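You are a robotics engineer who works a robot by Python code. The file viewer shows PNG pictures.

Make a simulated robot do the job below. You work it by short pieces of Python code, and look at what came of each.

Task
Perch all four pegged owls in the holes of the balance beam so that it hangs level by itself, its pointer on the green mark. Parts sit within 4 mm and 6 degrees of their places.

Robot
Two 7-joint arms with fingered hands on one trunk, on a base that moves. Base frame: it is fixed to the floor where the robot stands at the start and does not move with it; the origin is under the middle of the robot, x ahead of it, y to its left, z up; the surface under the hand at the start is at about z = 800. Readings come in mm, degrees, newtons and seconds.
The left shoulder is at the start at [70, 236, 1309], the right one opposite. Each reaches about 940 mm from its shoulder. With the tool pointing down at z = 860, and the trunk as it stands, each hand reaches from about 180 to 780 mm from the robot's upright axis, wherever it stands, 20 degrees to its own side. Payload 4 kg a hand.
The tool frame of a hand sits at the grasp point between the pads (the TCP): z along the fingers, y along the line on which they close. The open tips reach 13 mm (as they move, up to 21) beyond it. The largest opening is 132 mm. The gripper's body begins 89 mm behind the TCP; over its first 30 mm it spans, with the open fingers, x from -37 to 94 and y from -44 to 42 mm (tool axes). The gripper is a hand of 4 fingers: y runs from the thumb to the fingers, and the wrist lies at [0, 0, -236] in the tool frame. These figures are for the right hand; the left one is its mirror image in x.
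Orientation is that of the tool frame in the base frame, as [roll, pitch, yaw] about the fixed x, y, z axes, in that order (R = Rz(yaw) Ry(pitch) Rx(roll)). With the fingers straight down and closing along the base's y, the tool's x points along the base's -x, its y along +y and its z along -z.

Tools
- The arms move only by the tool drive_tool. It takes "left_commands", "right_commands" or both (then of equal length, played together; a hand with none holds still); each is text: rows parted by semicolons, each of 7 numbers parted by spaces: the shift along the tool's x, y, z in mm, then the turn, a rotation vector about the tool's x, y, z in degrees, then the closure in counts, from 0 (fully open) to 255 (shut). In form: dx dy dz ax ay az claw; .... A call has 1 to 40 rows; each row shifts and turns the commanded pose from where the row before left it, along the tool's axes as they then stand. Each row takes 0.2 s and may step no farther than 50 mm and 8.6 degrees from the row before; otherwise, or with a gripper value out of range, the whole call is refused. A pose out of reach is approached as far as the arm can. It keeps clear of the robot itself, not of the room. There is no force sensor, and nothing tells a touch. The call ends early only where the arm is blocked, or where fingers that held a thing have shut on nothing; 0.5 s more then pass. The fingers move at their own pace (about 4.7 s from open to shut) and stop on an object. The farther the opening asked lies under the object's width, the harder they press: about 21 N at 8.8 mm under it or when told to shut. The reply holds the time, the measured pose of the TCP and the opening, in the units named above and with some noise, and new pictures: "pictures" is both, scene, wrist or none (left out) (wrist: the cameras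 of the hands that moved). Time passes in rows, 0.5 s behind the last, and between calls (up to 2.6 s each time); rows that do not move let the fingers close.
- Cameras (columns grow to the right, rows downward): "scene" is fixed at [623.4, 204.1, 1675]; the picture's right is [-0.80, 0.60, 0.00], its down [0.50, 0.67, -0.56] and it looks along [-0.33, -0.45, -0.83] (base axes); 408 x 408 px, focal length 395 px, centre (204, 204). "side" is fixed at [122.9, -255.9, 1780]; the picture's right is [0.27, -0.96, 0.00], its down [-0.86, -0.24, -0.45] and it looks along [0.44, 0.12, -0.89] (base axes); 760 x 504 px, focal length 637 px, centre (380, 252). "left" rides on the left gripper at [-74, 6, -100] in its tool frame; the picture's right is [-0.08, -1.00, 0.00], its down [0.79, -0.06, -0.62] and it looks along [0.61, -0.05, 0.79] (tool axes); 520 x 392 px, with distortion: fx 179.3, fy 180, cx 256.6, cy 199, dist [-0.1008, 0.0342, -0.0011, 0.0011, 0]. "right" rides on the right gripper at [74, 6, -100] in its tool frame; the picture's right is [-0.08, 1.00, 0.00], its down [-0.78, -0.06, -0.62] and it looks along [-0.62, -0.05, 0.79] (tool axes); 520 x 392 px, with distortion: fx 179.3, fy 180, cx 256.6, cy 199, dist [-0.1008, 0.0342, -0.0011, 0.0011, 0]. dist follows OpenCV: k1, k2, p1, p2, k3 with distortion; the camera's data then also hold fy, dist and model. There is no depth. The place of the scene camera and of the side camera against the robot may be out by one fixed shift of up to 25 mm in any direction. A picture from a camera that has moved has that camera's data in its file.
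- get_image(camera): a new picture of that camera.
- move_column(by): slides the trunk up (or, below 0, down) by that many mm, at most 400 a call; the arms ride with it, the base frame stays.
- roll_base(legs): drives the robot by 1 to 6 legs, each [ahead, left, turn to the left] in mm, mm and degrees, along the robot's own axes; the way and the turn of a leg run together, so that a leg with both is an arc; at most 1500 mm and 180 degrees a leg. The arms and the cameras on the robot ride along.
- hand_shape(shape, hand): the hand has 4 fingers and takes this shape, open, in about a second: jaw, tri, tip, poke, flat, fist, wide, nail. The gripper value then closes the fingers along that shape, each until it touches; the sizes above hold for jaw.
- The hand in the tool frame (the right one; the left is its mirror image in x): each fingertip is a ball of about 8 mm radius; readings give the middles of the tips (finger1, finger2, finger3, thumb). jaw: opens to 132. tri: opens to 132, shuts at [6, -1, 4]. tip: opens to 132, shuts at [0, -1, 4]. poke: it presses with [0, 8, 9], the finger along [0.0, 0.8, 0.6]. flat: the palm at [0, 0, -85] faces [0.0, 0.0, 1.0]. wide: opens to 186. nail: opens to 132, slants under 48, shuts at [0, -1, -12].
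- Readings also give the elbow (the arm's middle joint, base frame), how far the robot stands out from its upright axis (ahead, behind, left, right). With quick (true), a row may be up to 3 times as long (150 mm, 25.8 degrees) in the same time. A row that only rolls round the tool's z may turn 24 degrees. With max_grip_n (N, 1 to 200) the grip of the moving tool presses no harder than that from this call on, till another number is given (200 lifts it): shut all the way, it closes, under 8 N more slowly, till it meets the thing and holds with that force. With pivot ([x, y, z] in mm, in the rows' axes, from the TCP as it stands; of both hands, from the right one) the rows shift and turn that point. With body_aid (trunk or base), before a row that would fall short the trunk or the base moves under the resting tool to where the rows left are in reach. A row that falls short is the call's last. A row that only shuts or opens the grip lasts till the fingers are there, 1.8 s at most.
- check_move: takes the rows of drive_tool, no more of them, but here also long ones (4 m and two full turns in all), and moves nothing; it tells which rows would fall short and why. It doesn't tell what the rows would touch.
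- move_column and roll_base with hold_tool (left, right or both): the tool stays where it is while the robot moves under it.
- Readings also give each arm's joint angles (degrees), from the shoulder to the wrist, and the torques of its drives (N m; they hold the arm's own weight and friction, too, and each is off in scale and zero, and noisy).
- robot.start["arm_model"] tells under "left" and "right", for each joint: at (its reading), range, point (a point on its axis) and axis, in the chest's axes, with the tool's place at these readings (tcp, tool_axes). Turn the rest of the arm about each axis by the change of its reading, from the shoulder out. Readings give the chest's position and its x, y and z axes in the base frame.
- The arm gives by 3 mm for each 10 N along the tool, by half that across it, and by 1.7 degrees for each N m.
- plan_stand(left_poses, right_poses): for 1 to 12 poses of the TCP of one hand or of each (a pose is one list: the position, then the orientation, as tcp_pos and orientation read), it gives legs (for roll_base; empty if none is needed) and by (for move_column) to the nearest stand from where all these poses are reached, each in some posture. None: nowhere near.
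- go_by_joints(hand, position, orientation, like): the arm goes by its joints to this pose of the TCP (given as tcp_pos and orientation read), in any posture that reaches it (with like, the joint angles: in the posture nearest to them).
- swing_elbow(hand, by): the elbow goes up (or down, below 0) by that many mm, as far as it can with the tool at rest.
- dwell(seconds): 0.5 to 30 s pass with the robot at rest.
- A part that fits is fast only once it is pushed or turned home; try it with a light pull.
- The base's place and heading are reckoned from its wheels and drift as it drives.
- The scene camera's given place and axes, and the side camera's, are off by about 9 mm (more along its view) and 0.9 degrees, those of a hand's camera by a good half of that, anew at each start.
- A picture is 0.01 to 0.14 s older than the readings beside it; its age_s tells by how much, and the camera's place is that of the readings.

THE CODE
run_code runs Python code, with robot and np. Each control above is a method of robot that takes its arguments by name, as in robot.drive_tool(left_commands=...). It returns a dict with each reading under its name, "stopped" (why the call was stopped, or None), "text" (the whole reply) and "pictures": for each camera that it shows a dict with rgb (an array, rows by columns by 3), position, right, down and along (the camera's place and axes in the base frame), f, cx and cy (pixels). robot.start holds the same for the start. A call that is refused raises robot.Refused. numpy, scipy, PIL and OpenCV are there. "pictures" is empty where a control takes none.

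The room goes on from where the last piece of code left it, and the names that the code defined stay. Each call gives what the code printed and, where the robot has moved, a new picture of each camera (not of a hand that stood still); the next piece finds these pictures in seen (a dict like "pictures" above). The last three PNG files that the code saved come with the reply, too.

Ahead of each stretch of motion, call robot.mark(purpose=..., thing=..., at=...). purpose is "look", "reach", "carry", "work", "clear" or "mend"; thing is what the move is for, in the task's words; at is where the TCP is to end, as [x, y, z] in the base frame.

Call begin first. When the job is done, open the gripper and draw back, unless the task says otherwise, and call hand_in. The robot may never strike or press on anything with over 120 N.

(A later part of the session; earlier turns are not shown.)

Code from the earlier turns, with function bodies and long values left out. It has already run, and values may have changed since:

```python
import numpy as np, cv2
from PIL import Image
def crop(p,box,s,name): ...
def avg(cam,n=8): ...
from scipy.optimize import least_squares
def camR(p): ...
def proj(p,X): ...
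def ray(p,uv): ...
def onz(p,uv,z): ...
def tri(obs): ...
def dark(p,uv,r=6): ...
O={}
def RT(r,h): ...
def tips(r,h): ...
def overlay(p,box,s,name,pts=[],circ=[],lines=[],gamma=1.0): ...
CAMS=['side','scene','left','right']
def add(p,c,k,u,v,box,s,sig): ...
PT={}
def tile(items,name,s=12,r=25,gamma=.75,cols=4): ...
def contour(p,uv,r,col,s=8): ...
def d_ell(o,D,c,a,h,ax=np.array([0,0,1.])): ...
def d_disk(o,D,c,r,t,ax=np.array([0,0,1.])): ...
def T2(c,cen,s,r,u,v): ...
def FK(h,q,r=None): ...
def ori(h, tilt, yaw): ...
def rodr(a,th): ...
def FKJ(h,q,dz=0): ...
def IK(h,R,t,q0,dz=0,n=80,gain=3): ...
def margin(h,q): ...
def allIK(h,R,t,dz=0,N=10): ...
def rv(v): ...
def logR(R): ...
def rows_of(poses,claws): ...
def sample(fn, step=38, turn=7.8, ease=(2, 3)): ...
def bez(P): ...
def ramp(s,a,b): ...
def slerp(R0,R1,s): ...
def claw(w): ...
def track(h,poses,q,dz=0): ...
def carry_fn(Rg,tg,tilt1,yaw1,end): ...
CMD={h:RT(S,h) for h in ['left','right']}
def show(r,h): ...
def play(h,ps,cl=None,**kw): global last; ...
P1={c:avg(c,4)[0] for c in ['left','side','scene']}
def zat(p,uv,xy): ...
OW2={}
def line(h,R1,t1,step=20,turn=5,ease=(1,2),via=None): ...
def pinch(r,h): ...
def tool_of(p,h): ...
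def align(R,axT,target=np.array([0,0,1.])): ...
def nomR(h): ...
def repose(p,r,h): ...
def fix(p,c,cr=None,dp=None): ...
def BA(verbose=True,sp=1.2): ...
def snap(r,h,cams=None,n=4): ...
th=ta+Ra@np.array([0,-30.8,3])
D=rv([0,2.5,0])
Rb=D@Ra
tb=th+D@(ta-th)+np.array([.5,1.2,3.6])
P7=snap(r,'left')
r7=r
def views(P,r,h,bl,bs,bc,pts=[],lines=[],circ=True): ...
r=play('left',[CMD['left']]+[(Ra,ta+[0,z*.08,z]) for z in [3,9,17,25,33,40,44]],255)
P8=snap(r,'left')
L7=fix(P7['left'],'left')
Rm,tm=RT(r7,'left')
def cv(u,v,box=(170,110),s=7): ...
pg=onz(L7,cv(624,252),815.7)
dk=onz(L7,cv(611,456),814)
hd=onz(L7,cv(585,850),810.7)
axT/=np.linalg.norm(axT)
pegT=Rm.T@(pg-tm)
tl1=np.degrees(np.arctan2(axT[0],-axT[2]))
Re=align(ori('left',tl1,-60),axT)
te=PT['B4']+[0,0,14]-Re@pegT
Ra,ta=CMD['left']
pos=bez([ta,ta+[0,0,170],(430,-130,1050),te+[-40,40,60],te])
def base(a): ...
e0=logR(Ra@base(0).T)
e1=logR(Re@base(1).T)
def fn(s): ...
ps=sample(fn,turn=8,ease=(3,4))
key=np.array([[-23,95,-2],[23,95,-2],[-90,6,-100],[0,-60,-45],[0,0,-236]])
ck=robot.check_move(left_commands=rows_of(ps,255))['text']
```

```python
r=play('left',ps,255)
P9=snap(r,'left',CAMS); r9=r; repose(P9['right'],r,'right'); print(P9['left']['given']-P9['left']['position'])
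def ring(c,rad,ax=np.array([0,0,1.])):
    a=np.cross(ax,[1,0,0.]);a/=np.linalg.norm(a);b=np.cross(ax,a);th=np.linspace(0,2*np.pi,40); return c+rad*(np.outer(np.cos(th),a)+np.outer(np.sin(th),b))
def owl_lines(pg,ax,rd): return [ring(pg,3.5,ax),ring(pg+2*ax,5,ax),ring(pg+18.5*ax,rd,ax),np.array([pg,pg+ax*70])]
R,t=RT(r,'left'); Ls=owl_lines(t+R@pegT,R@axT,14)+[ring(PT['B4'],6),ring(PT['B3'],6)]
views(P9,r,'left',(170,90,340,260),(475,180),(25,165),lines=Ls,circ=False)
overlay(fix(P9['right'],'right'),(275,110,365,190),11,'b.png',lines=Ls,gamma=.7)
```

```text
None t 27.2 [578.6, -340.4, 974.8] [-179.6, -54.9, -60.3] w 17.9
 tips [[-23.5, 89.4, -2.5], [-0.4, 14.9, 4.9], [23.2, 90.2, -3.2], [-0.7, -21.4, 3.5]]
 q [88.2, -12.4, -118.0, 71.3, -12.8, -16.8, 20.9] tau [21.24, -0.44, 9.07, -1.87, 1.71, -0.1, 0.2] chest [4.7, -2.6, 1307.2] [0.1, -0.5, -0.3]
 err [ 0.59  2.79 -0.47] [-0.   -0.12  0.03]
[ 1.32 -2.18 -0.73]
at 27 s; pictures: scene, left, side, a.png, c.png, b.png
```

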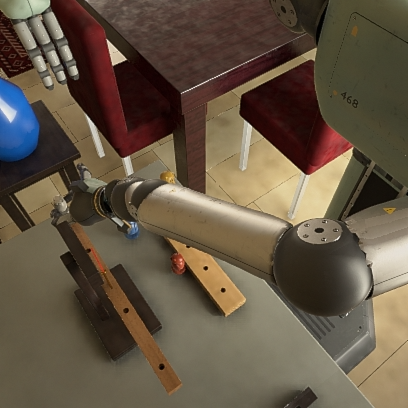

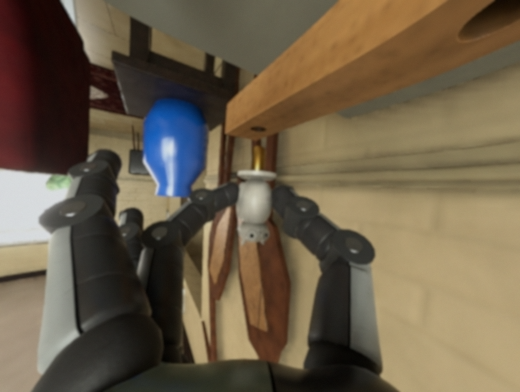

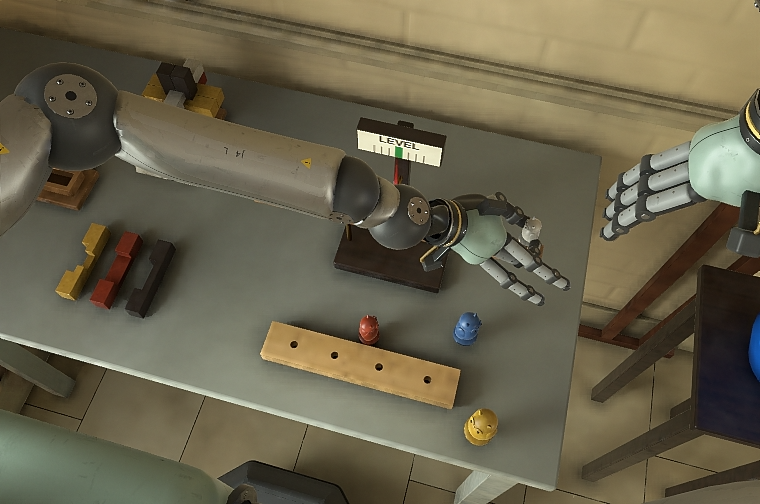

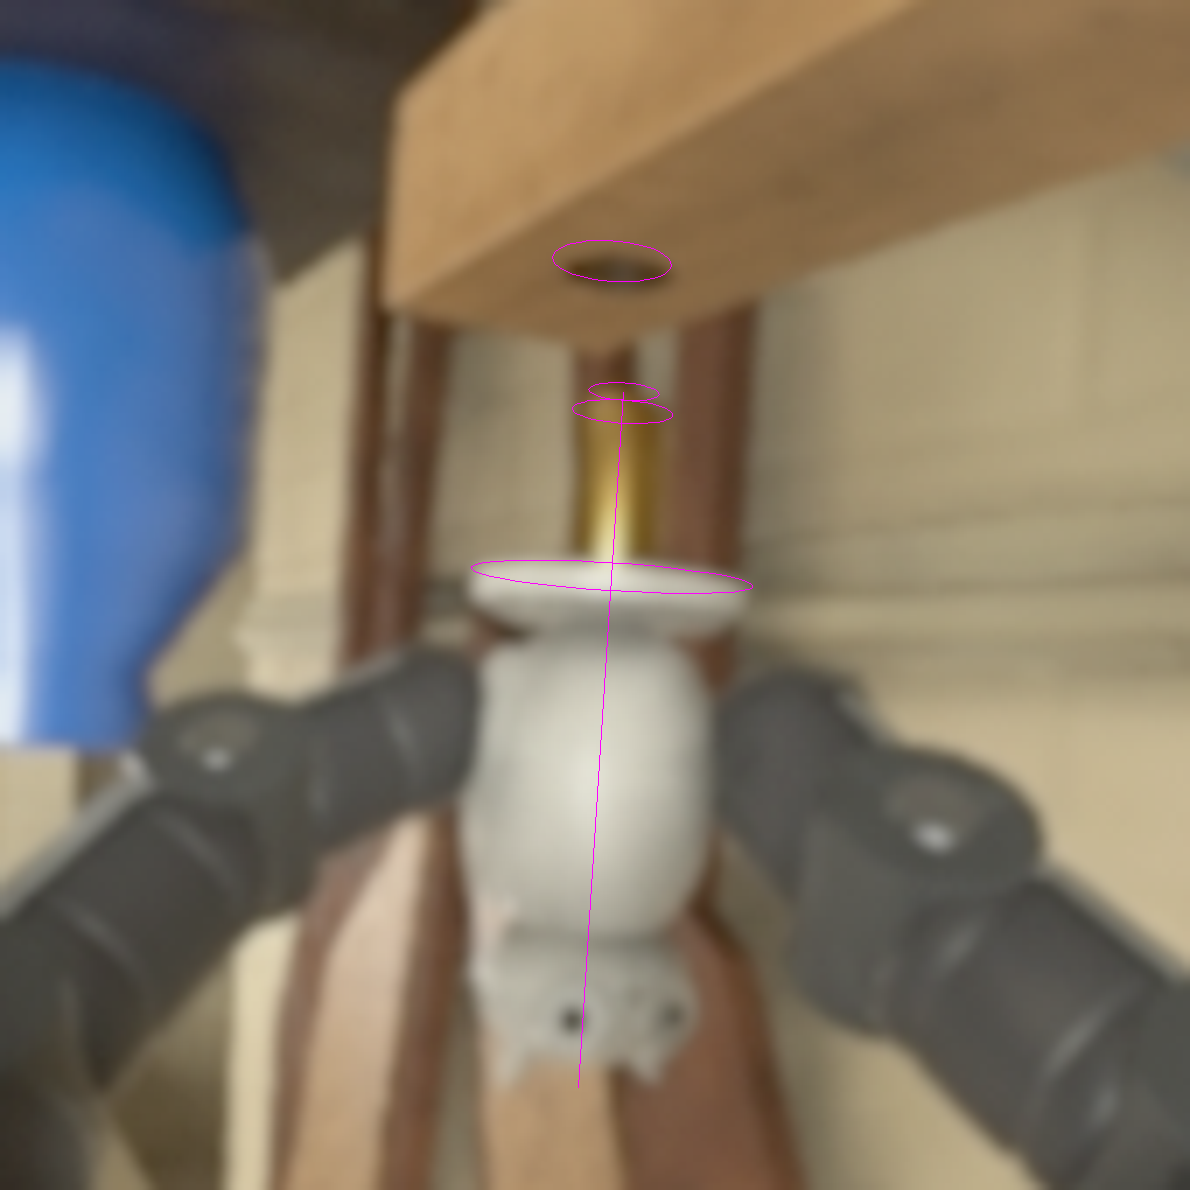

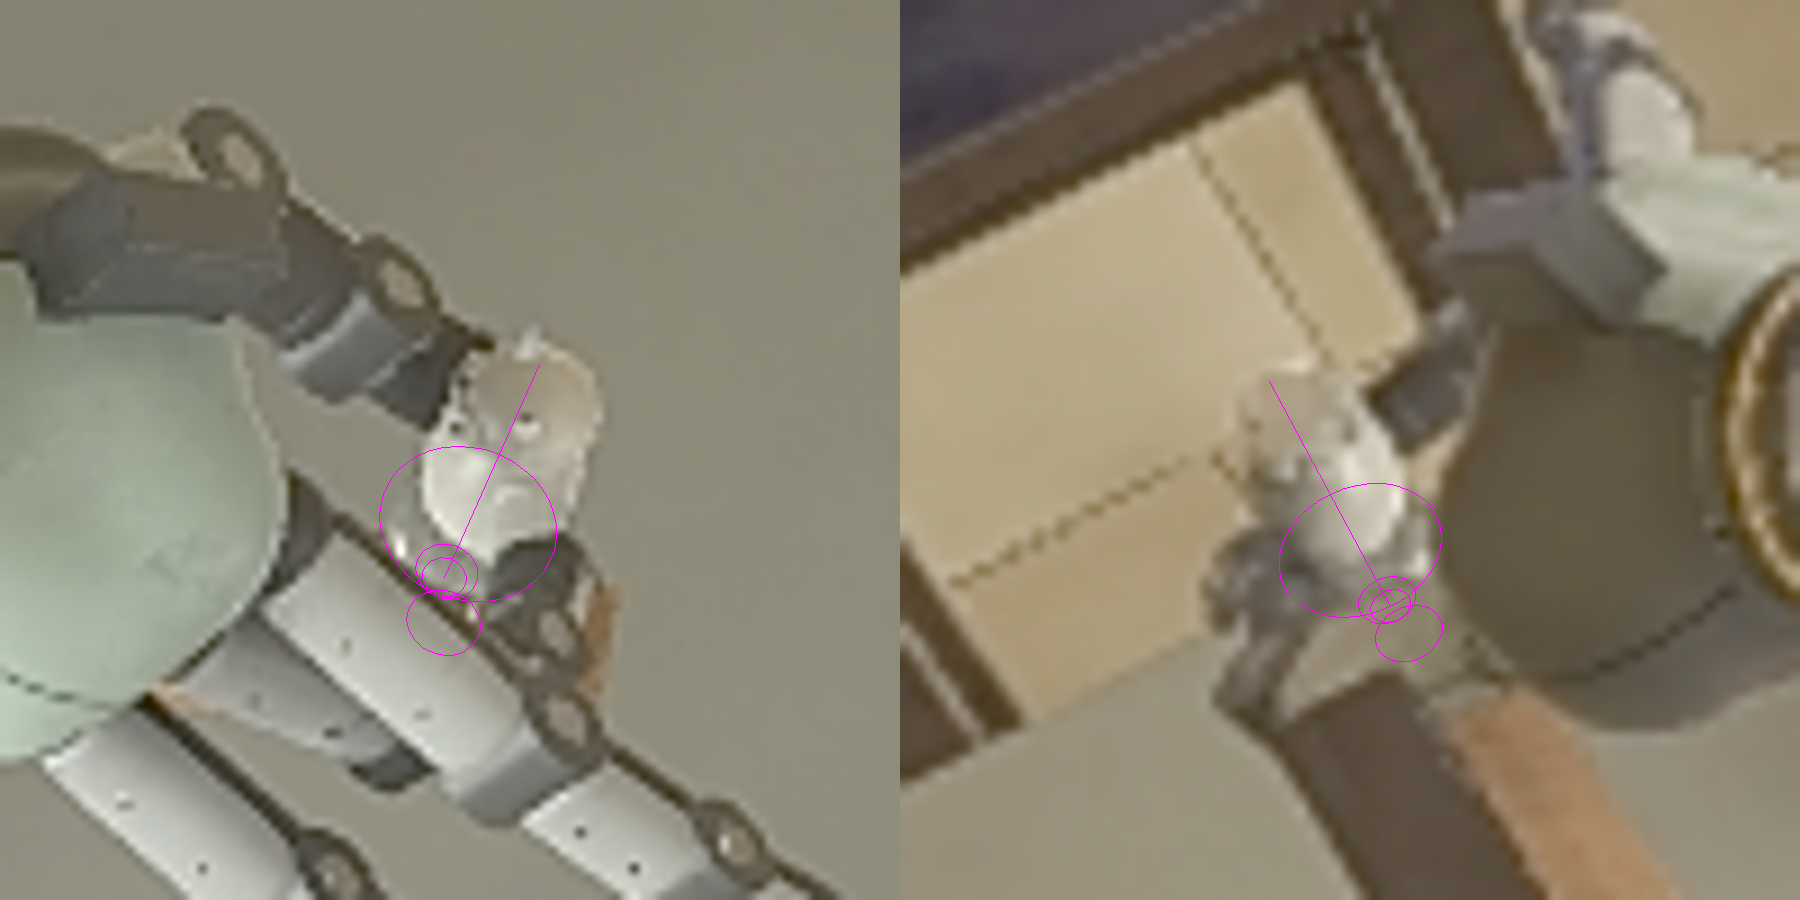

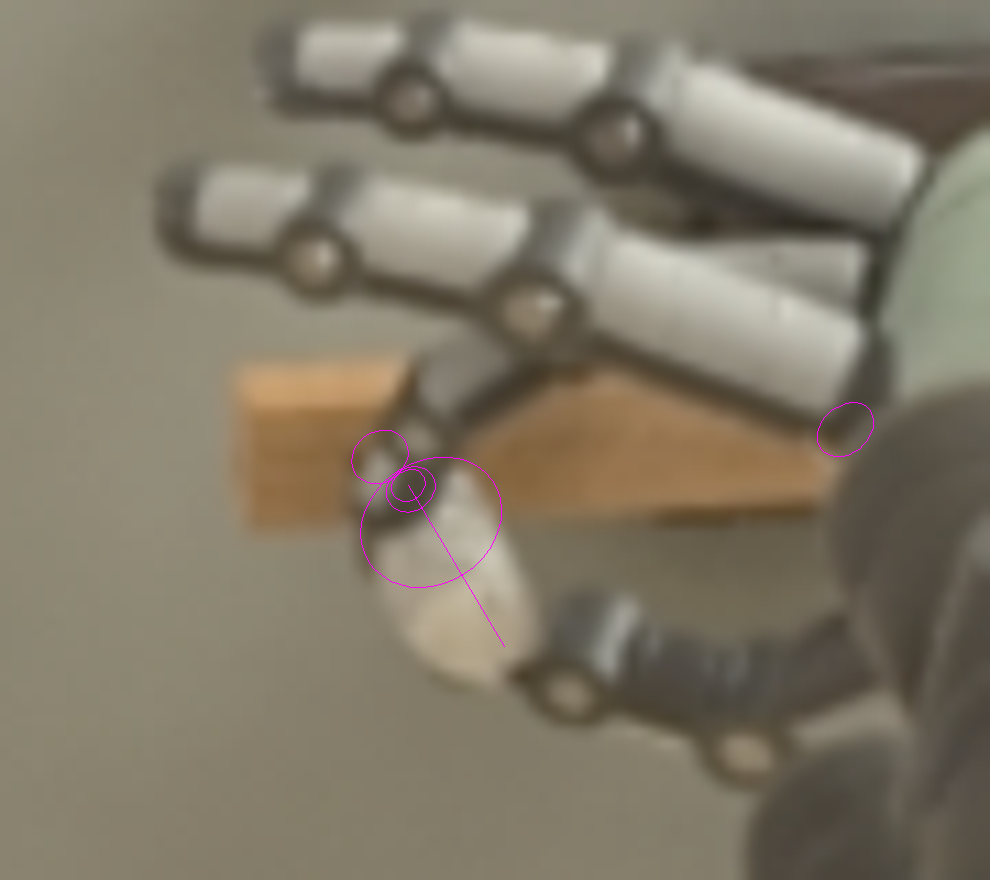

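```python
def hole_edge(p,c,ax=np.array([0,0,1.]),rad=5.8,n=36):
    # rim points of a dark hole whose rough centre in space is c
    g=cv2.GaussianBlur(p['rgb'][:,:,0].astype(np.float32),(0,0),.5); c2=proj(p,c)[0]; out=[]
    from scipy.ndimage import map_coordinates
    for q in proj(p,ring(c,rad,ax))[:-1]:
        L=np.linalg.norm(q-c2); d=(q-c2)/L; s=np.linspace(max(L*.55-1,0),L*1.45+2,80); uv=c2+np.outer(s,d)
        if uv.min()<1 or uv[:,0].max()>g.shape[1]-1: continue
        v=map_coordinates(g,[uv[:,1]-.5,uv[:,0]-.5],order=3); dv=np.gradient(v); w=np.clip(dv-.6*dv.max(),0,None)
        if w.sum()>0: out.append(c2+d*(w@s)/w.sum())
    return np.array(out)
def fit_hole(p,E,c,ax=np.array([0,0,1.])):
    D=np.array([ray(p,e) for e in E]); X=p['position']+D*(((c-p['position'])@ax)/(D@ax))[:,None]
    a=np.cross(ax,[1,0,0.]);a/=np.linalg.norm(a);b=np.cross(ax,a); U=np.stack([(X-c)@a,(X-c)@b],1)
    s=least_squares(lambda x:np.linalg.norm(U-x[:2],axis=1)-x[2],[*U.mean(0),6],loss='soft_l1',f_scale=.3).x
    return c+a*s[0]+b*s[1],s[2]
L9=fix(P9['left'],'left'); print(L9['position'])
c4=onz(L9,cv(620,272,(170,90)),925); c3=onz(L9,(492,20),925)
for i in range(2):
    E4=hole_edge(L9,c4); c4,ra4=fit_hole(L9,E4,c4); E3=hole_edge(L9,c3); c3,ra3=fit_hole(L9,E3,c3)
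print(c4,ra4,c3,ra3,c3-c4)
for z in [923,924,925,926]:
    a=onz(L9,proj(L9,c4)[0],z); b=onz(L9,proj(L9,c3)[0],z); print(z,a,b,b-a, 'corners',onz(L9,cv(385,303,(170,90)),z),onz(L9,cv(603,352,(170,90)),z))
print(PT['B3']-PT['B4']); print('peg',t+R@pegT)
s0=fix(P1['side'],'side'); print('beam end corners',onz(s0,(240+1217/4,100+581/4),924.2),onz(s0,(240+1206/4,100+647/4),924.2),PT['B4'])
im=overlay(L9,(420,0,520,70),10,None,lines=[ring(c3,ra3),ring(PT['B3'],6)],gamma=.7)
for e in E3: cv2.circle(im,tuple(((e-[420,0])*10).astype(int).tolist()),3,(0,255,0),-1)
Image.fromarray(im).save('a.png')
F9={c:fix(P9[c],c) for c in P9}
print(tri([(F9['side'],cv(533,405,(475,180),9)),(F9['scene'],cv(390,420,(25,165),12)),(F9['left'],cv(585,990,(170,90))),(F9['right'],cv(478,628,(275,110),11))]),t+R@(pegT+60*axT))
print(tri([(F9['side'],cv(457,427,(475,180),9)),(F9['left'],cv(571,1020,(170,90)))]),t+R@Rm.T@(onz(L7,cv(572,880),823)-tm))
```

```text
[ 515.13 -236.66  968.29]
[ 582.94 -346.03  925.  ] 5.3516364612393215 [ 582.76 -243.87  925.  ] 5.4082005321739715 [ -0.18 102.16   0.  ]
923 [ 586.07 -351.08  923.  ] [ 585.88 -244.2   923.  ] [ -0.19 106.88   0.  ] corners [ 570.65 -378.57  923.  ] [ 601.05 -378.    923.  ]
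924 [ 584.5  -348.55  924.  ] [ 584.32 -244.04  924.  ] [ -0.18 104.52   0.  ] corners [ 569.42 -375.44  924.  ] [ 599.15 -374.88  924.  ]
925 [ 582.94 -346.03  925.  ] [ 582.76 -243.87  925.  ] [ -0.18 102.16   0.  ] corners [ 568.2 -372.3  925. ] [ 597.25 -371.76  925.  ]
926 [ 581.37 -343.5   926.  ] [ 581.2 -243.7  926. ] [-0.17 99.8   0.  ] corners [ 566.97 -369.17  926.  ] [ 595.36 -368.64  926.  ]
[-0.21 99.88  0.16]
peg [ 582.33 -342.7   937.74]
beam end corners [ 595.9  -372.98  924.2 ] [ 567.8  -373.12  924.2 ] [ 581.66 -345.49  924.2 ]
(array([ 582.47, -343.58,  997.59]), [array([-0.3, -0.9]), array([-0.5, -0.5]), array([-0.3, -0.3]), array([ 0.5, -0.6])]) [ 582.2  -342.7   997.74]
(array([ 574.78, -333.27,  997.66]), [array([-0.1, -0.4]), array([-0.2, -0.1])]) [ 574.75 -332.82  997.6 ]
at 27 s; pictures: a.png
```

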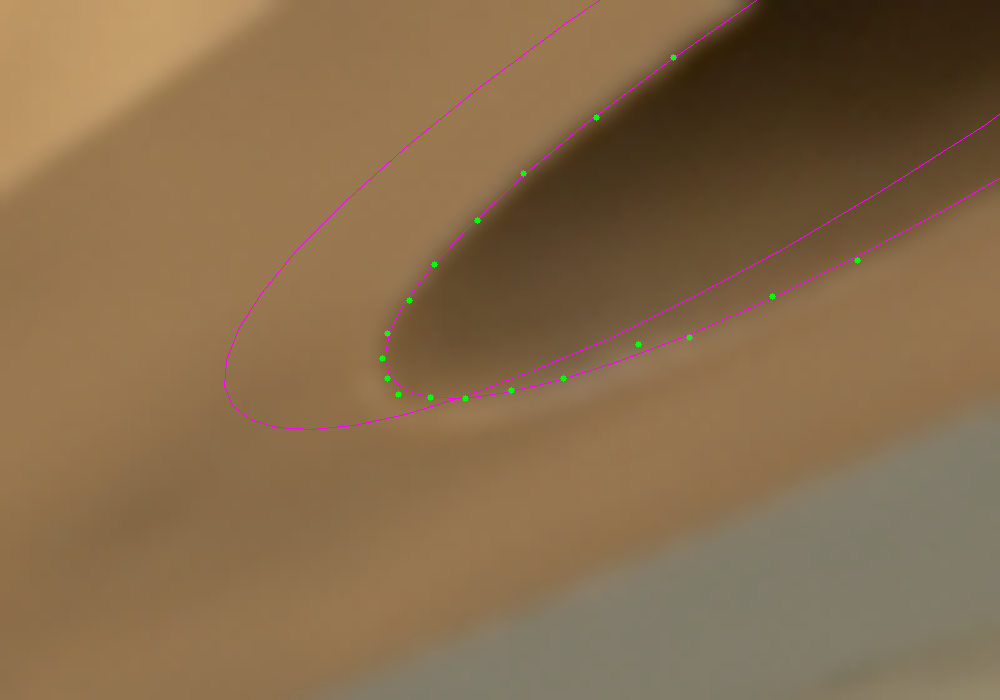

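```python
def nudge(h,d,n=3,cl=None,**kw):
    Ra,ta=CMD[h]; d=np.array(d,float); u=np.linspace(0,1,n+1); u=0.5*u+0.5*(3*u**2-2*u**3)
    return play(h,[(Ra,ta+d*x) for x in u],cl,**kw)
r=nudge('left',[-.3,-.9,-10.5])
def chk_white(r):
    P=snap(r,'left'); L=fix(P['left'],'left'); R,t=RT(r,'left'); pg=t+R@pegT
    print('peg',pg,'cam',L['position'],'given-read',P['left']['given']-P['left']['position'])
    print('B1 in scene',dark(P['scene'],(161.7,366.9),4)-O['B1']['scene'])
    Ls=owl_lines(pg,R@axT,14)+[ring(np.array([581.4,-343.6,926.0]),5.3)]
    a=overlay(L,(215,115,305,195),8,None,lines=Ls,gamma=.7); b=overlay(L,(215,115,305,195),8,None,gamma=.7)
    Image.fromarray(np.hstack([a,b])).save('a.png'); return P
P10=chk_white(r); r10=r
```

```text
None t 28.1 [578.3, -343.9, 963.6] [-179.6, -54.9, -60.3] w 17.9
 tips [[-23.5, 89.4, -2.5], [-0.4, 14.9, 4.9], [23.2, 90.2, -3.2], [-0.7, -21.4, 3.5]]
 q [86.9, -13.0, -118.6, 70.0, -12.0, -16.8, 20.1] tau [20.74, -0.64, 8.76, -1.44, 1.83, -0.19, 0.15] chest [4.7, -2.8, 1307.2] [0.1, -0.5, -0.3]
 err [ 0.59  0.19 -1.17] [-0.   -0.12  0.03]
peg [ 582.03 -346.2   926.54] cam [ 514.83 -240.16  957.09] given-read [1.22 2.12 1.77]
B1 in scene [ 0. -0.]
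at 28 s; pictures: scene, left, side, a.png
```

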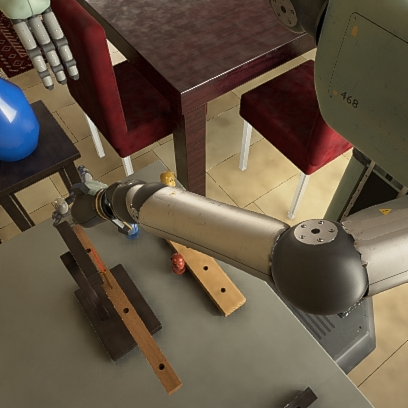

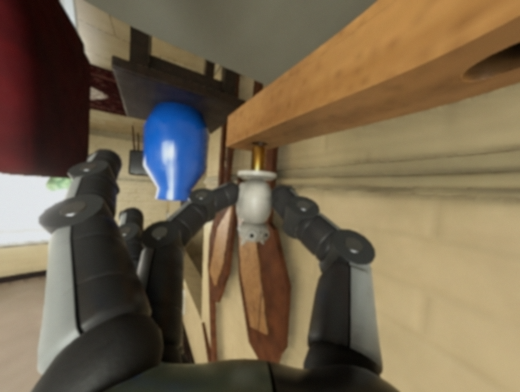

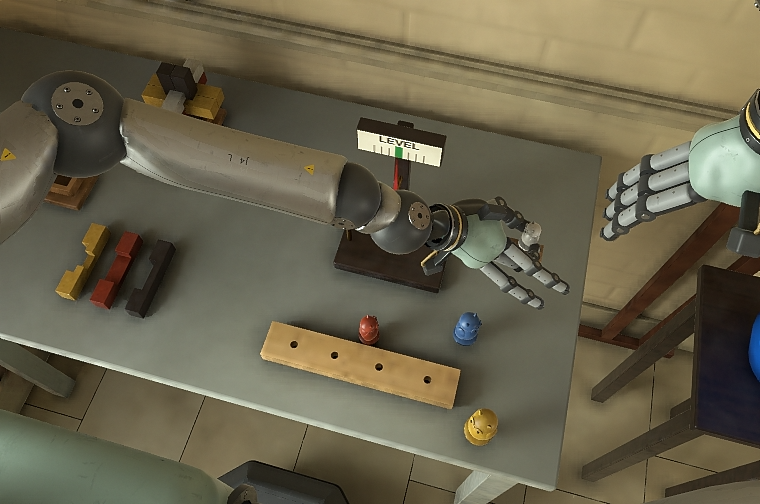

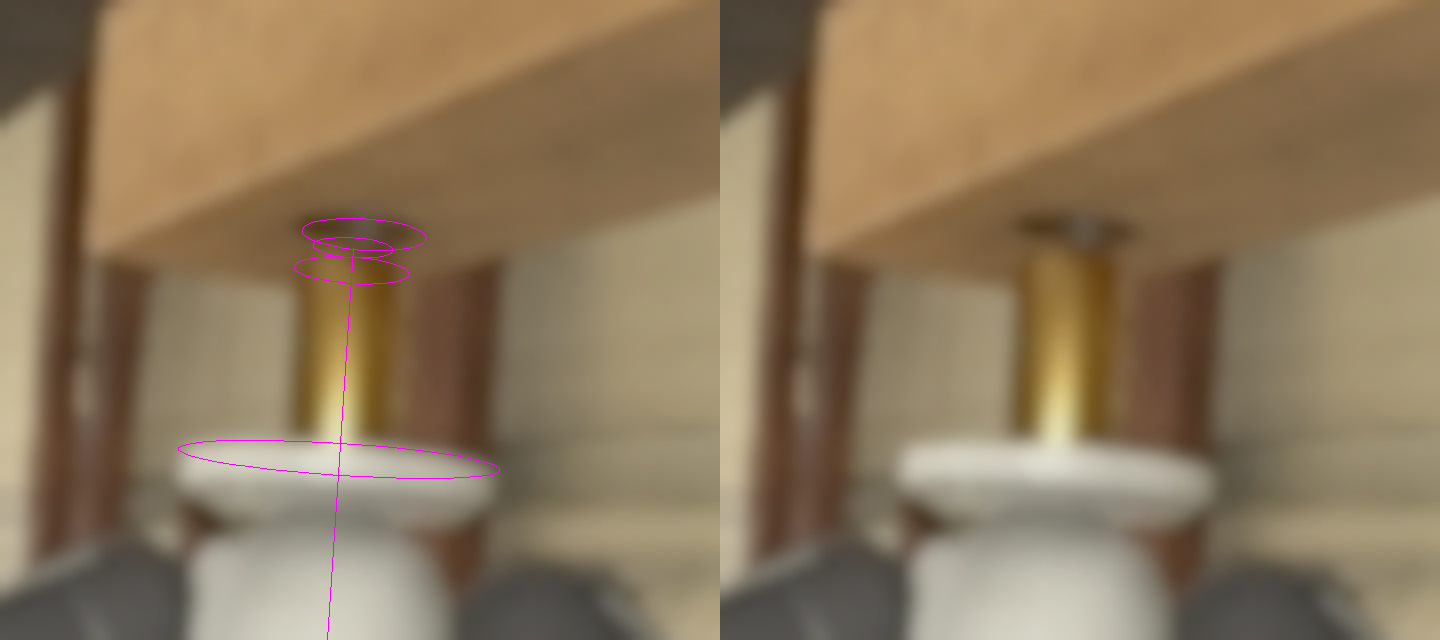

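```python
def resect2(L,uv4,uv3,z0=925):
    c4=onz(L,uv4,z0); c3=onz(L,uv3,z0)
    for i in range(3):
        E3=hole_edge(L,c3,rad=5.4); c3,ra3=fit_hole(L,E3,c3)
    k=99.88/np.linalg.norm(c3-c4); o=L['position']; return o+(c4-o)*k,o+(c3-o)*k,ra3*k
F={c:fix(P10[c],c) for c in P10}; L=F['left']; R,t=RT(r10,'left'); pg=t+R@pegT
for v in [227,230,233]:
    c4,c3,ra=resect2(L,cv(358,v,(215,115),8),(505,62)); print(c4,c3,ra,'offset',c4-pg)
# owl motion seen by the fixed cameras since the last stop
def shift(a,b,box):
    A=cv2.cvtColor(a['rgb'],cv2.COLOR_RGB2GRAY).astype(np.float32);B=cv2.cvtColor(b['rgb'],cv2.COLOR_RGB2GRAY).astype(np.float32); s=10;m=12
    T=cv2.resize(A[box[1]:box[3],box[0]:box[2]],None,fx=s,fy=s,interpolation=cv2.INTER_CUBIC); I=cv2.resize(B[box[1]-m:box[3]+m,box[0]-m:box[2]+m],None,fx=s,fy=s,interpolation=cv2.INTER_CUBIC)
    _,mx,_,l=cv2.minMaxLoc(cv2.matchTemplate(I,T,cv2.TM_CCOEFF_NORMED)); return np.array(l)/s-m,mx
a=shift(P9['side'],P10['side'],(519,216,544,242)); b=shift(P9['scene'],P10['scene'],(52,195,70,214)); print(a,b)
print(tri([(F['side'],cv(533,405,(475,180),9)+a[0]),(F['scene'],cv(390,420,(25,165),12)+b[0]),(L,cv(585,990,(170,90)))]),PT['B4'])
```

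```text
[ 581.61 -344.97  925.02] [ 581.76 -245.09  925.02] 5.260052898884795 offset [-0.42  1.23 -1.52]
[ 581.6  -344.93  925.29] [ 581.2  -245.05  925.29] 5.216134175590285 offset [-0.43  1.27 -1.25]
[ 581.59 -344.89  925.56] [ 580.64 -245.01  925.56] 5.172091617315682 offset [-0.44  1.32 -0.99]
(array([-0.1,  4.1]), 0.9200087785720825) (array([1.3, 1.8]), 0.9210013151168823)
(array([ 581.7 , -346.04,  986.31]), [array([-0.3, -0.2]), array([-0.2, -0.2]), array([-0.1, -0.1])]) [ 581.66 -345.49  924.2 ]
at 28 s; pictures: none, as the robot has not moved
```

```python
Ra,ta=CMD['left']
r=play('left',[CMD['left']]+[(Ra,ta+np.array(d)) for d in [(0,.9,-.7),(0,1.0,-3),(0,1,-6.5),(0,1,-9.5)]])
P11=chk_white(r); r11=r
```

```text
None t 29.4 [578.7, -341.8, 954.0] [-179.6, -54.9, -60.3] w 17.9
 tips [[-23.5, 89.4, -2.5], [-0.4, 14.9, 4.9], [23.2, 90.2, -3.2], [-0.7, -21.4, 3.5]]
 q [84.1, -12.2, -116.6, 69.1, -12.5, -17.3, 16.4] tau [21.28, -1.63, 8.89, -1.12, 1.85, 0.0, 0.17] chest [4.8, -2.5, 1307.1] [0.1, -0.5, -0.3]
 err [ 0.99  1.29 -1.27] [-0.   -0.12  0.03]
peg [ 582.43 -344.1   916.94] cam [ 515.23 -238.06  947.49] given-read [1.22 0.22 0.97]
B1 in scene [ 0.01 -0.01]
at 29 s; pictures: scene, left, side, a.png
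```

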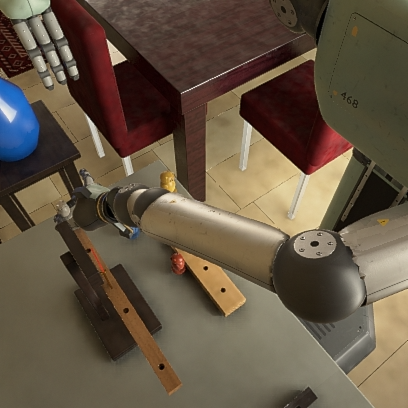

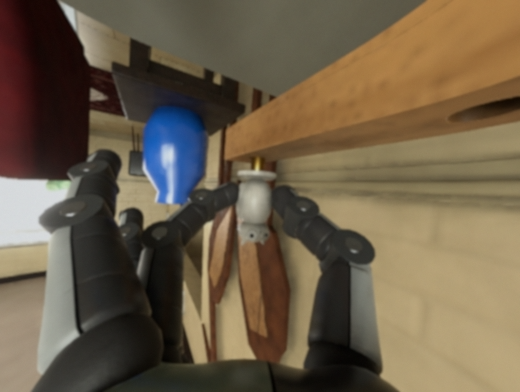

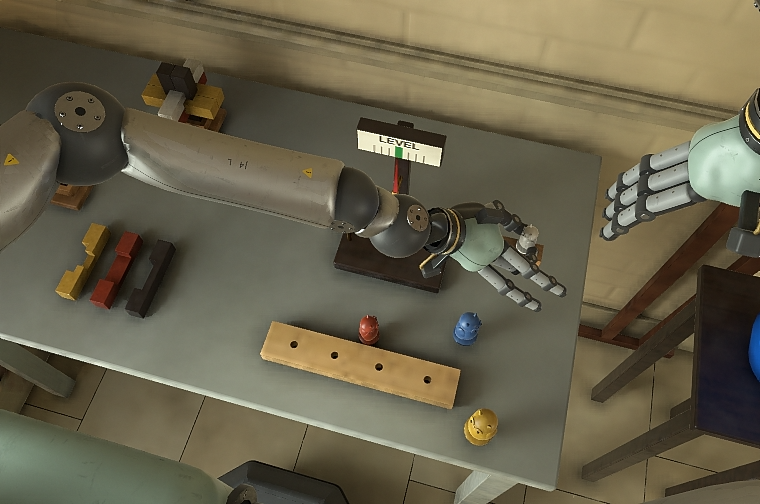

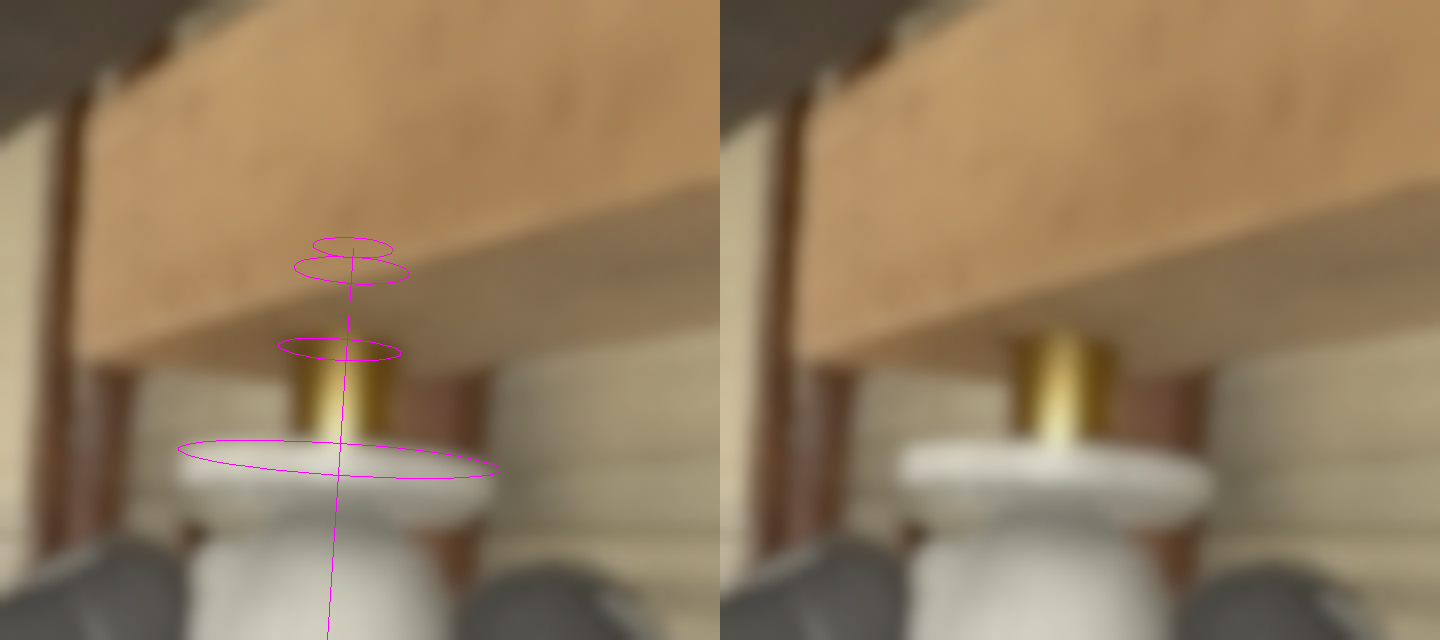

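```python
r=nudge('left',[-.1,-.2,-9.5])
P12=chk_white(r); import shutil; shutil.copy('a.png','b.png')
robot.mark(purpose='clear',thing='white owl',at=[330,300,1100])
r=play('left',[CMD['left']]*2,claw(50))
P13=snap(r,'left',CAMS); r13=r
overlay(P13['left'],(150,80,370,260),5,'a.png',gamma=.7)
```

```text
None t 30.3 [577.5, -342.9, 945.4] [-179.5, -55.0, -60.3] w 17.9
 tips [[-23.5, 89.4, -2.5], [-0.4, 14.9, 4.9], [23.2, 90.2, -3.2], [-0.7, -21.4, 3.5]]
 q [83.0, -12.6, -117.2, 68.0, -11.6, -17.2, 15.7] tau [20.68, -2.04, 8.96, -0.86, 1.83, -0.07, 0.17] chest [4.7, -2.6, 1307.1] [0.1, -0.5, -0.3]
 err [-0.11  0.39 -0.37] [-0.06 -0.22  0.11]
peg [ 581.3  -345.24  908.35] cam [ 513.89 -239.26  938.67] given-read [1.06 0.62 0.39]
B1 in scene [0.04 0.05]
None t 32.0 [577.5, -342.9, 945.6] [-179.4, -54.8, -60.3] w 49.9
 tips [[-23.3, 103.0, -11.7], [0.3, 33.6, 5.8], [23.7, 102.2, -11.9], [0.2, -34.8, 3.3]]
 q [83.0, -12.6, -117.2, 68.0, -11.6, -17.2, 15.8] tau [20.37, -1.08, 8.83, -0.74, 1.69, -0.11, 0.21] chest [4.6, -2.6, 1307.1] [0.1, -0.5, -0.3]
 err [-0.11  0.39 -0.17] [ 0.14 -0.17  0.19]
at 32 s; pictures: scene, left, side, b.png, a.png
```

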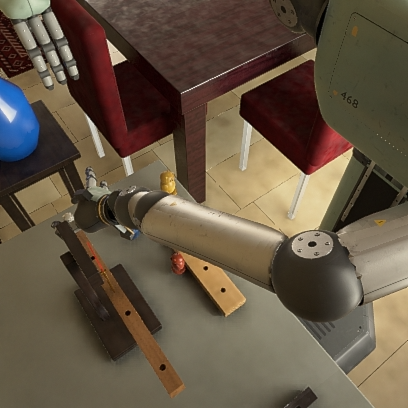

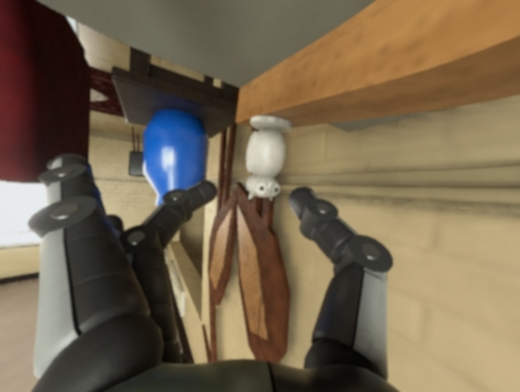

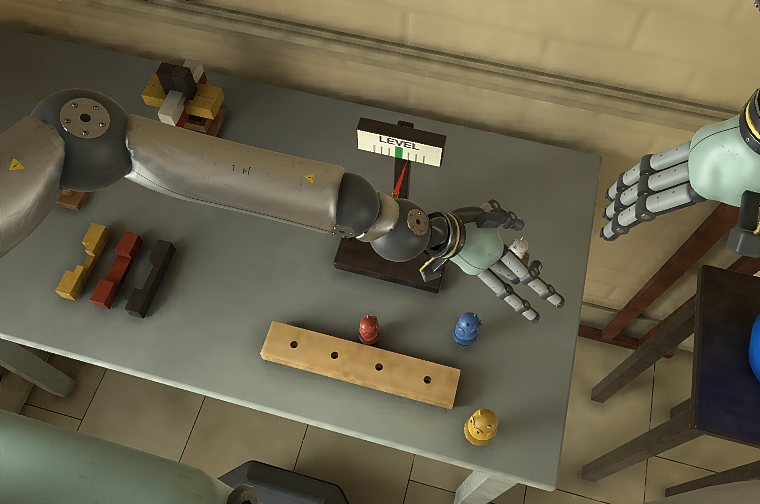

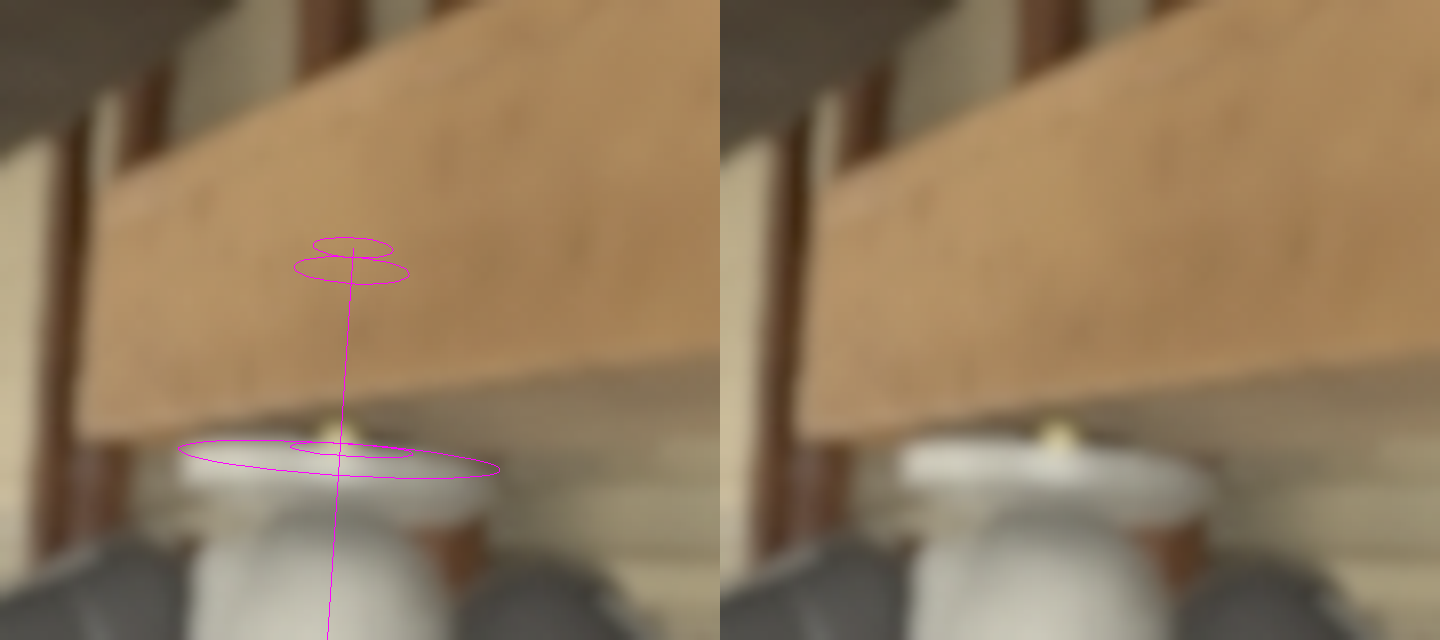

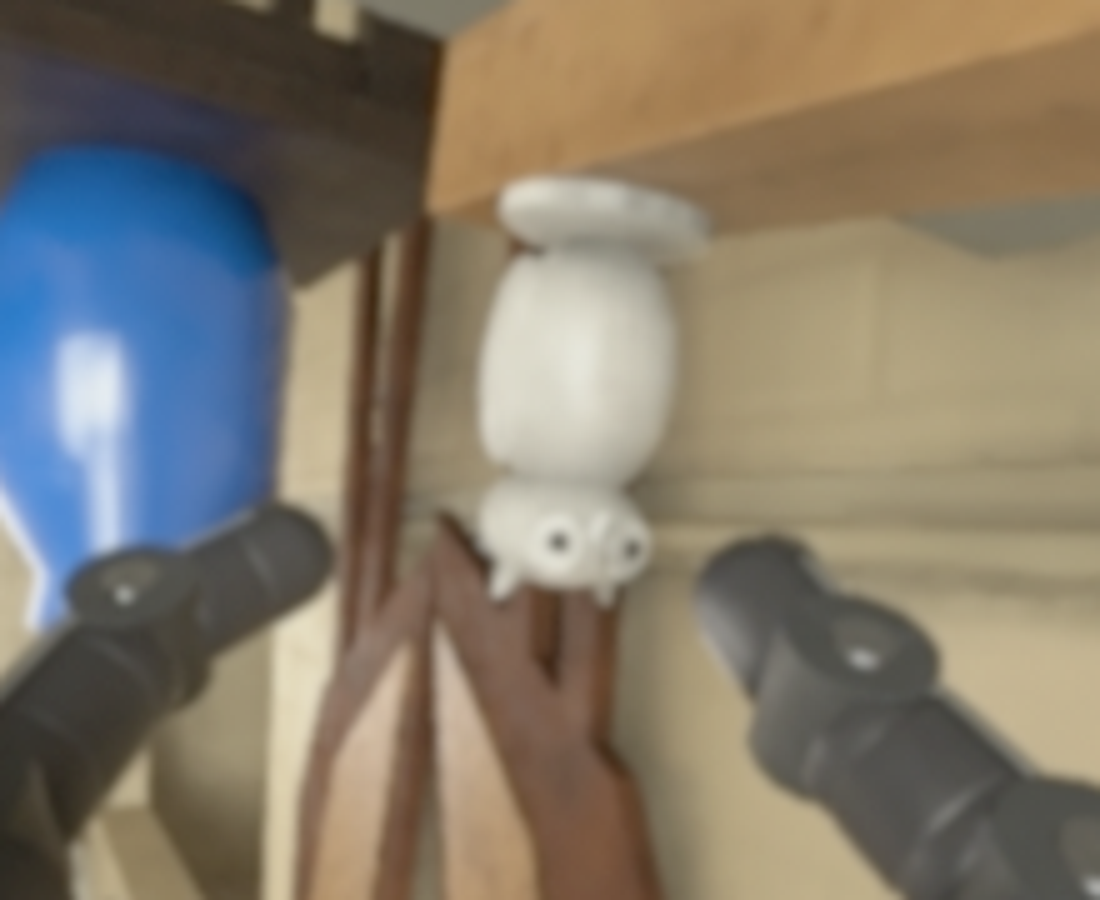

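```python
PIV=np.array([581.5,-147.5,994.5]); H0={k:PT[k].copy() for k in ['B1','B2','B3','B4']}
def hole(k,th): return PIV+rv([th,0,0])@(H0[k]-PIV)
def seg(a,b,r,n=5): return [np.r_[np.array(a)*(1-s)+np.array(b)*s,r] for s in np.linspace(0,1,n)]
def handpts(h,w):
    y=w/2+9; P=[]
    for x in (-23,23): P+=seg((x,103,-12),(x,35,-85),10,9)+seg((x,89,-2),(x,62,-43),10,4)
    P+=seg((0,y,5),(0,y+20,-8),9.5,3)+seg((0,y+20,-8),(0,y+32,-38),11,4)+seg((0,-y,4),(0,-y-34,-40),12,6)+seg((0,-y-34,-40),(0,-30,-95),14,5)
    P+=[np.r_[x,yy,z,20] for x in(-18,0,18) for yy in(-24,0,22) for z in(-108,-130)]+[np.r_[0,0,-170,42],np.r_[0,0,-236,52]]+seg((40,6,-125),(80,6,-110),21,4)
    P=np.array(P)
    if h=='left': P[:,0]*=-1
    return P
def dbox(X,lo,hi): return np.linalg.norm(np.maximum(np.maximum(np.array(lo)-X,X-np.array(hi)),0),axis=1)
def dcyl(X,c,r,z0,z1): return np.hypot(np.maximum(np.linalg.norm(X[:,:2]-c[:2],axis=1)-r,0),np.maximum(np.maximum(z0-X[:,2],X[:,2]-z1),0))
SZ={'white':(14,51),'red':(16.5,62),'blue':(19,71),'yellow':(21.5,81)}
WHERE={'white':'B4','red':OW2['red'][:2],'blue':OW2['blue'][:2],'yellow':OW2['yellow'][:2]}
def clear(h,ps,w,th,extra=None):
    H=handpts(h,w); out={}
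    if extra is not None: H=np.vstack([H,extra])
    for (R0_,t0_),(R1_,t1_) in zip(ps[:-1],ps[1:]):
      for s in (.34,.67,1):
        R=slerp(R0_,R1_,s); t=t0_*(1-s)+t1_*s
        X=H[:,:3]@R.T+t; Xb=(X-PIV)@rv([th,0,0])+PIV
        D={'table':X[:,2]-801,'rack':dbox(X,(354,-298,800),(411,4,826)),'plate':dbox(X,(533,-238,800),(660,-58,819)),'dial':dbox(X,(590,-203,1069),(630,-91,1111)),'beam':dbox(Xb,(567,-374,901),(596,80,925)),'stem':dcyl(Xb,PIV,6,925,1075)}
        for k,v in WHERE.items():
            if v is None: continue
            D[k]=dcyl(Xb,H0[v],SZ[k][0],924,924+SZ[k][1]) if isinstance(v,str) else dcyl(X,v,SZ[k][0],800,819+SZ[k][1])
        for k,d in D.items(): out[k]=min(out.get(k,1e9),(d-H[:,3]).min())
    return {k:round(float(v)) for k,v in out.items()}
def beam_angle(P,ks,cams=('side','scene'),th0=9):
    out=[]
    for c in cams:
        F=fix(P[c],c)
        for k in ks:
            uv=dark(P[c],proj(F,hole(k,th0))[0],6 if c=='side' else 4)
            s=least_squares(lambda x:proj(F,hole(k,x[0]))[0]-uv,[th0]); out.append((c,k,round(float(s.x[0]),2),s.fun.round(2)))
    return out
print(beam_angle(P13,['B1','B2'],['scene']))
Rr=ori('left',42,-70); cred=np.array([428.9,-148.6,841.5]); tred=cred-Rr@np.array([0,-1,3.3]); pre=tred+[-3,9,42]
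Ra,ta=CMD['left']
pos=bez([ta,ta-Ra[:,2]*70+[-15,0,0],(470,-190,1000),pre+[0,5,70],pre])
ps=sample(lambda s:(slerp(Ra,Rr,ramp(s,.15,.9)),pos(s)),step=34,ease=(3,3))
print(len(ps),clear('left',ps,54,9),clear('left',[(Rr,pre),(Rr,tred)],54,9)); print(robot.check_move(left_commands=rows_of(ps+[(Rr,tred)],150))['text'])
```

```text
[('scene', 'B1', 5.72, array([-0.04,  0.11])), ('scene', 'B2', 8.14, array([ 0.15, -0.12]))]
14 {'table': 61, 'rack': 40, 'plate': 86, 'dial': 45, 'beam': 38, 'stem': 24, 'white': 4, 'red': 8, 'blue': 54, 'yellow': 91} {'table': 19, 'rack': 5, 'plate': 59, 'dial': 171, 'beam': 71, 'stem': 92, 'white': 210, 'red': 6, 'blue': 121, 'yellow': 119}
every row is in reach
left fingertips at the last pose, as now bent (base frame): [[323.0, -158.0, 836.0], [398.0, -161.0, 838.0], [335.0, -189.0, 867.0], [461.0, -136.0, 841.0]]
at 32 s; pictures: scene, side
```

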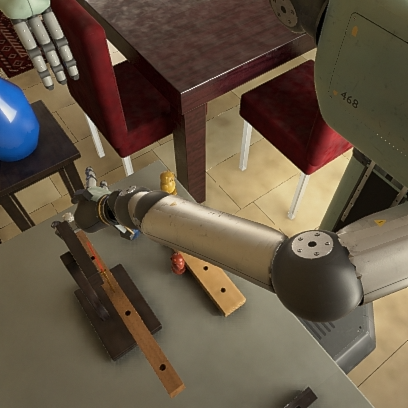

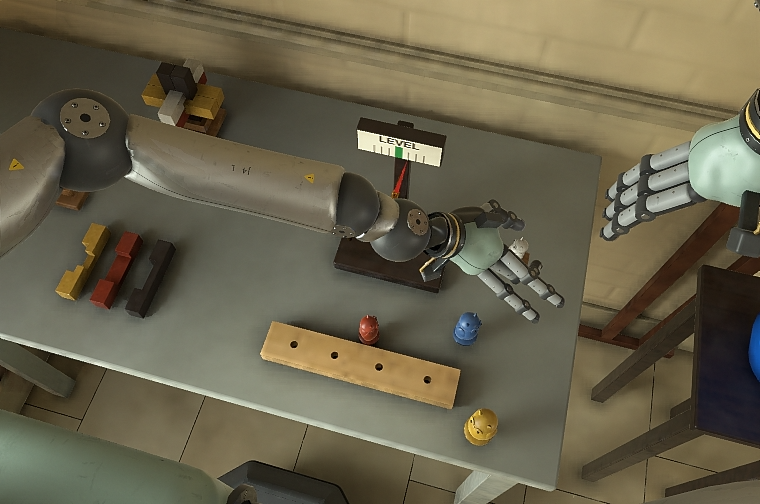

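```python
pos=bez([ta,ta-Ra[:,2]*50+[0,0,15],(465,-200,1000),pre+[0,5,70],pre])
ps=sample(lambda s:(slerp(Ra,Rr,ramp(s,.15,.9)),pos(s)),step=34,ease=(3,3)); print(clear('left',ps,54,9))
robot.mark(purpose='reach',thing='red owl',at=tred.round().tolist())
r=play('left',ps,claw(56))
P14=snap(r,'left',CAMS); r14=r; repose(P14['right'],r,'right'); print(P14['left']['given']-P14['left']['position'])
print(beam_angle(P14,['B1','B2','B3']))
def stand_lines(xy,rd): return owl_lines(np.array([xy[0],xy[1],800.]),np.array([0,0,1.]),rd)
overlay(fix(P14['left'],'left'),(60,20,460,320),3.5,'b.png',lines=sum([stand_lines(WHERE[k],SZ[k][0]) for k in ['red','blue','yellow']],[]),pts=[PT[k] for k in ['R2','R3','R4','Kfr','Knr','Pnr']],gamma=.7)
overlay(fix(P14['left'],'left'),(190,80,330,220),8,'a.png',lines=stand_lines(WHERE['red'],16.5),gamma=.7)
```

```text
{'table': 61, 'rack': 40, 'plate': 86, 'dial': 41, 'beam': 39, 'stem': 24, 'white': 5, 'red': 8, 'blue': 57, 'yellow': 94}
None t 35.0 [420.6, -135.1, 885.2] [-179.9, -42.1, -70.0] w 55.4
 tips [[-23.1, 101.8, -12.0], [-0.2, 35.8, 5.7], [23.0, 103.1, -11.5], [-0.5, -36.4, 2.9]]
 q [88.5, 14.2, -127.3, 112.9, -11.5, -27.6, 7.7] tau [17.97, 0.46, 8.46, 1.96, 1.32, 0.02, 0.18] chest [3.3, -1.8, 1308.8] [0.1, -0.5, -0.3]
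 err [-3.61  2.77 -0.75] [-0.07 -0.1   0.07]
[ 2.41 -0.28  0.72]
[('side', 'B1', 8.96, array([-0.09,  0.05])), ('side', 'B2', 9.1, array([-0.03,  0.04])), ('side', 'B3', 8.97, array([0.03, 0.12])), ('scene', 'B1', 5.51, array([-0.04,  0.11])), ('scene', 'B2', 8.08, array([ 0.15, -0.12])), ('scene', 'B3', 8.66, array([ 2.08, -1.23]))]
at 35 s; pictures: scene, left, side, b.png, a.png
```

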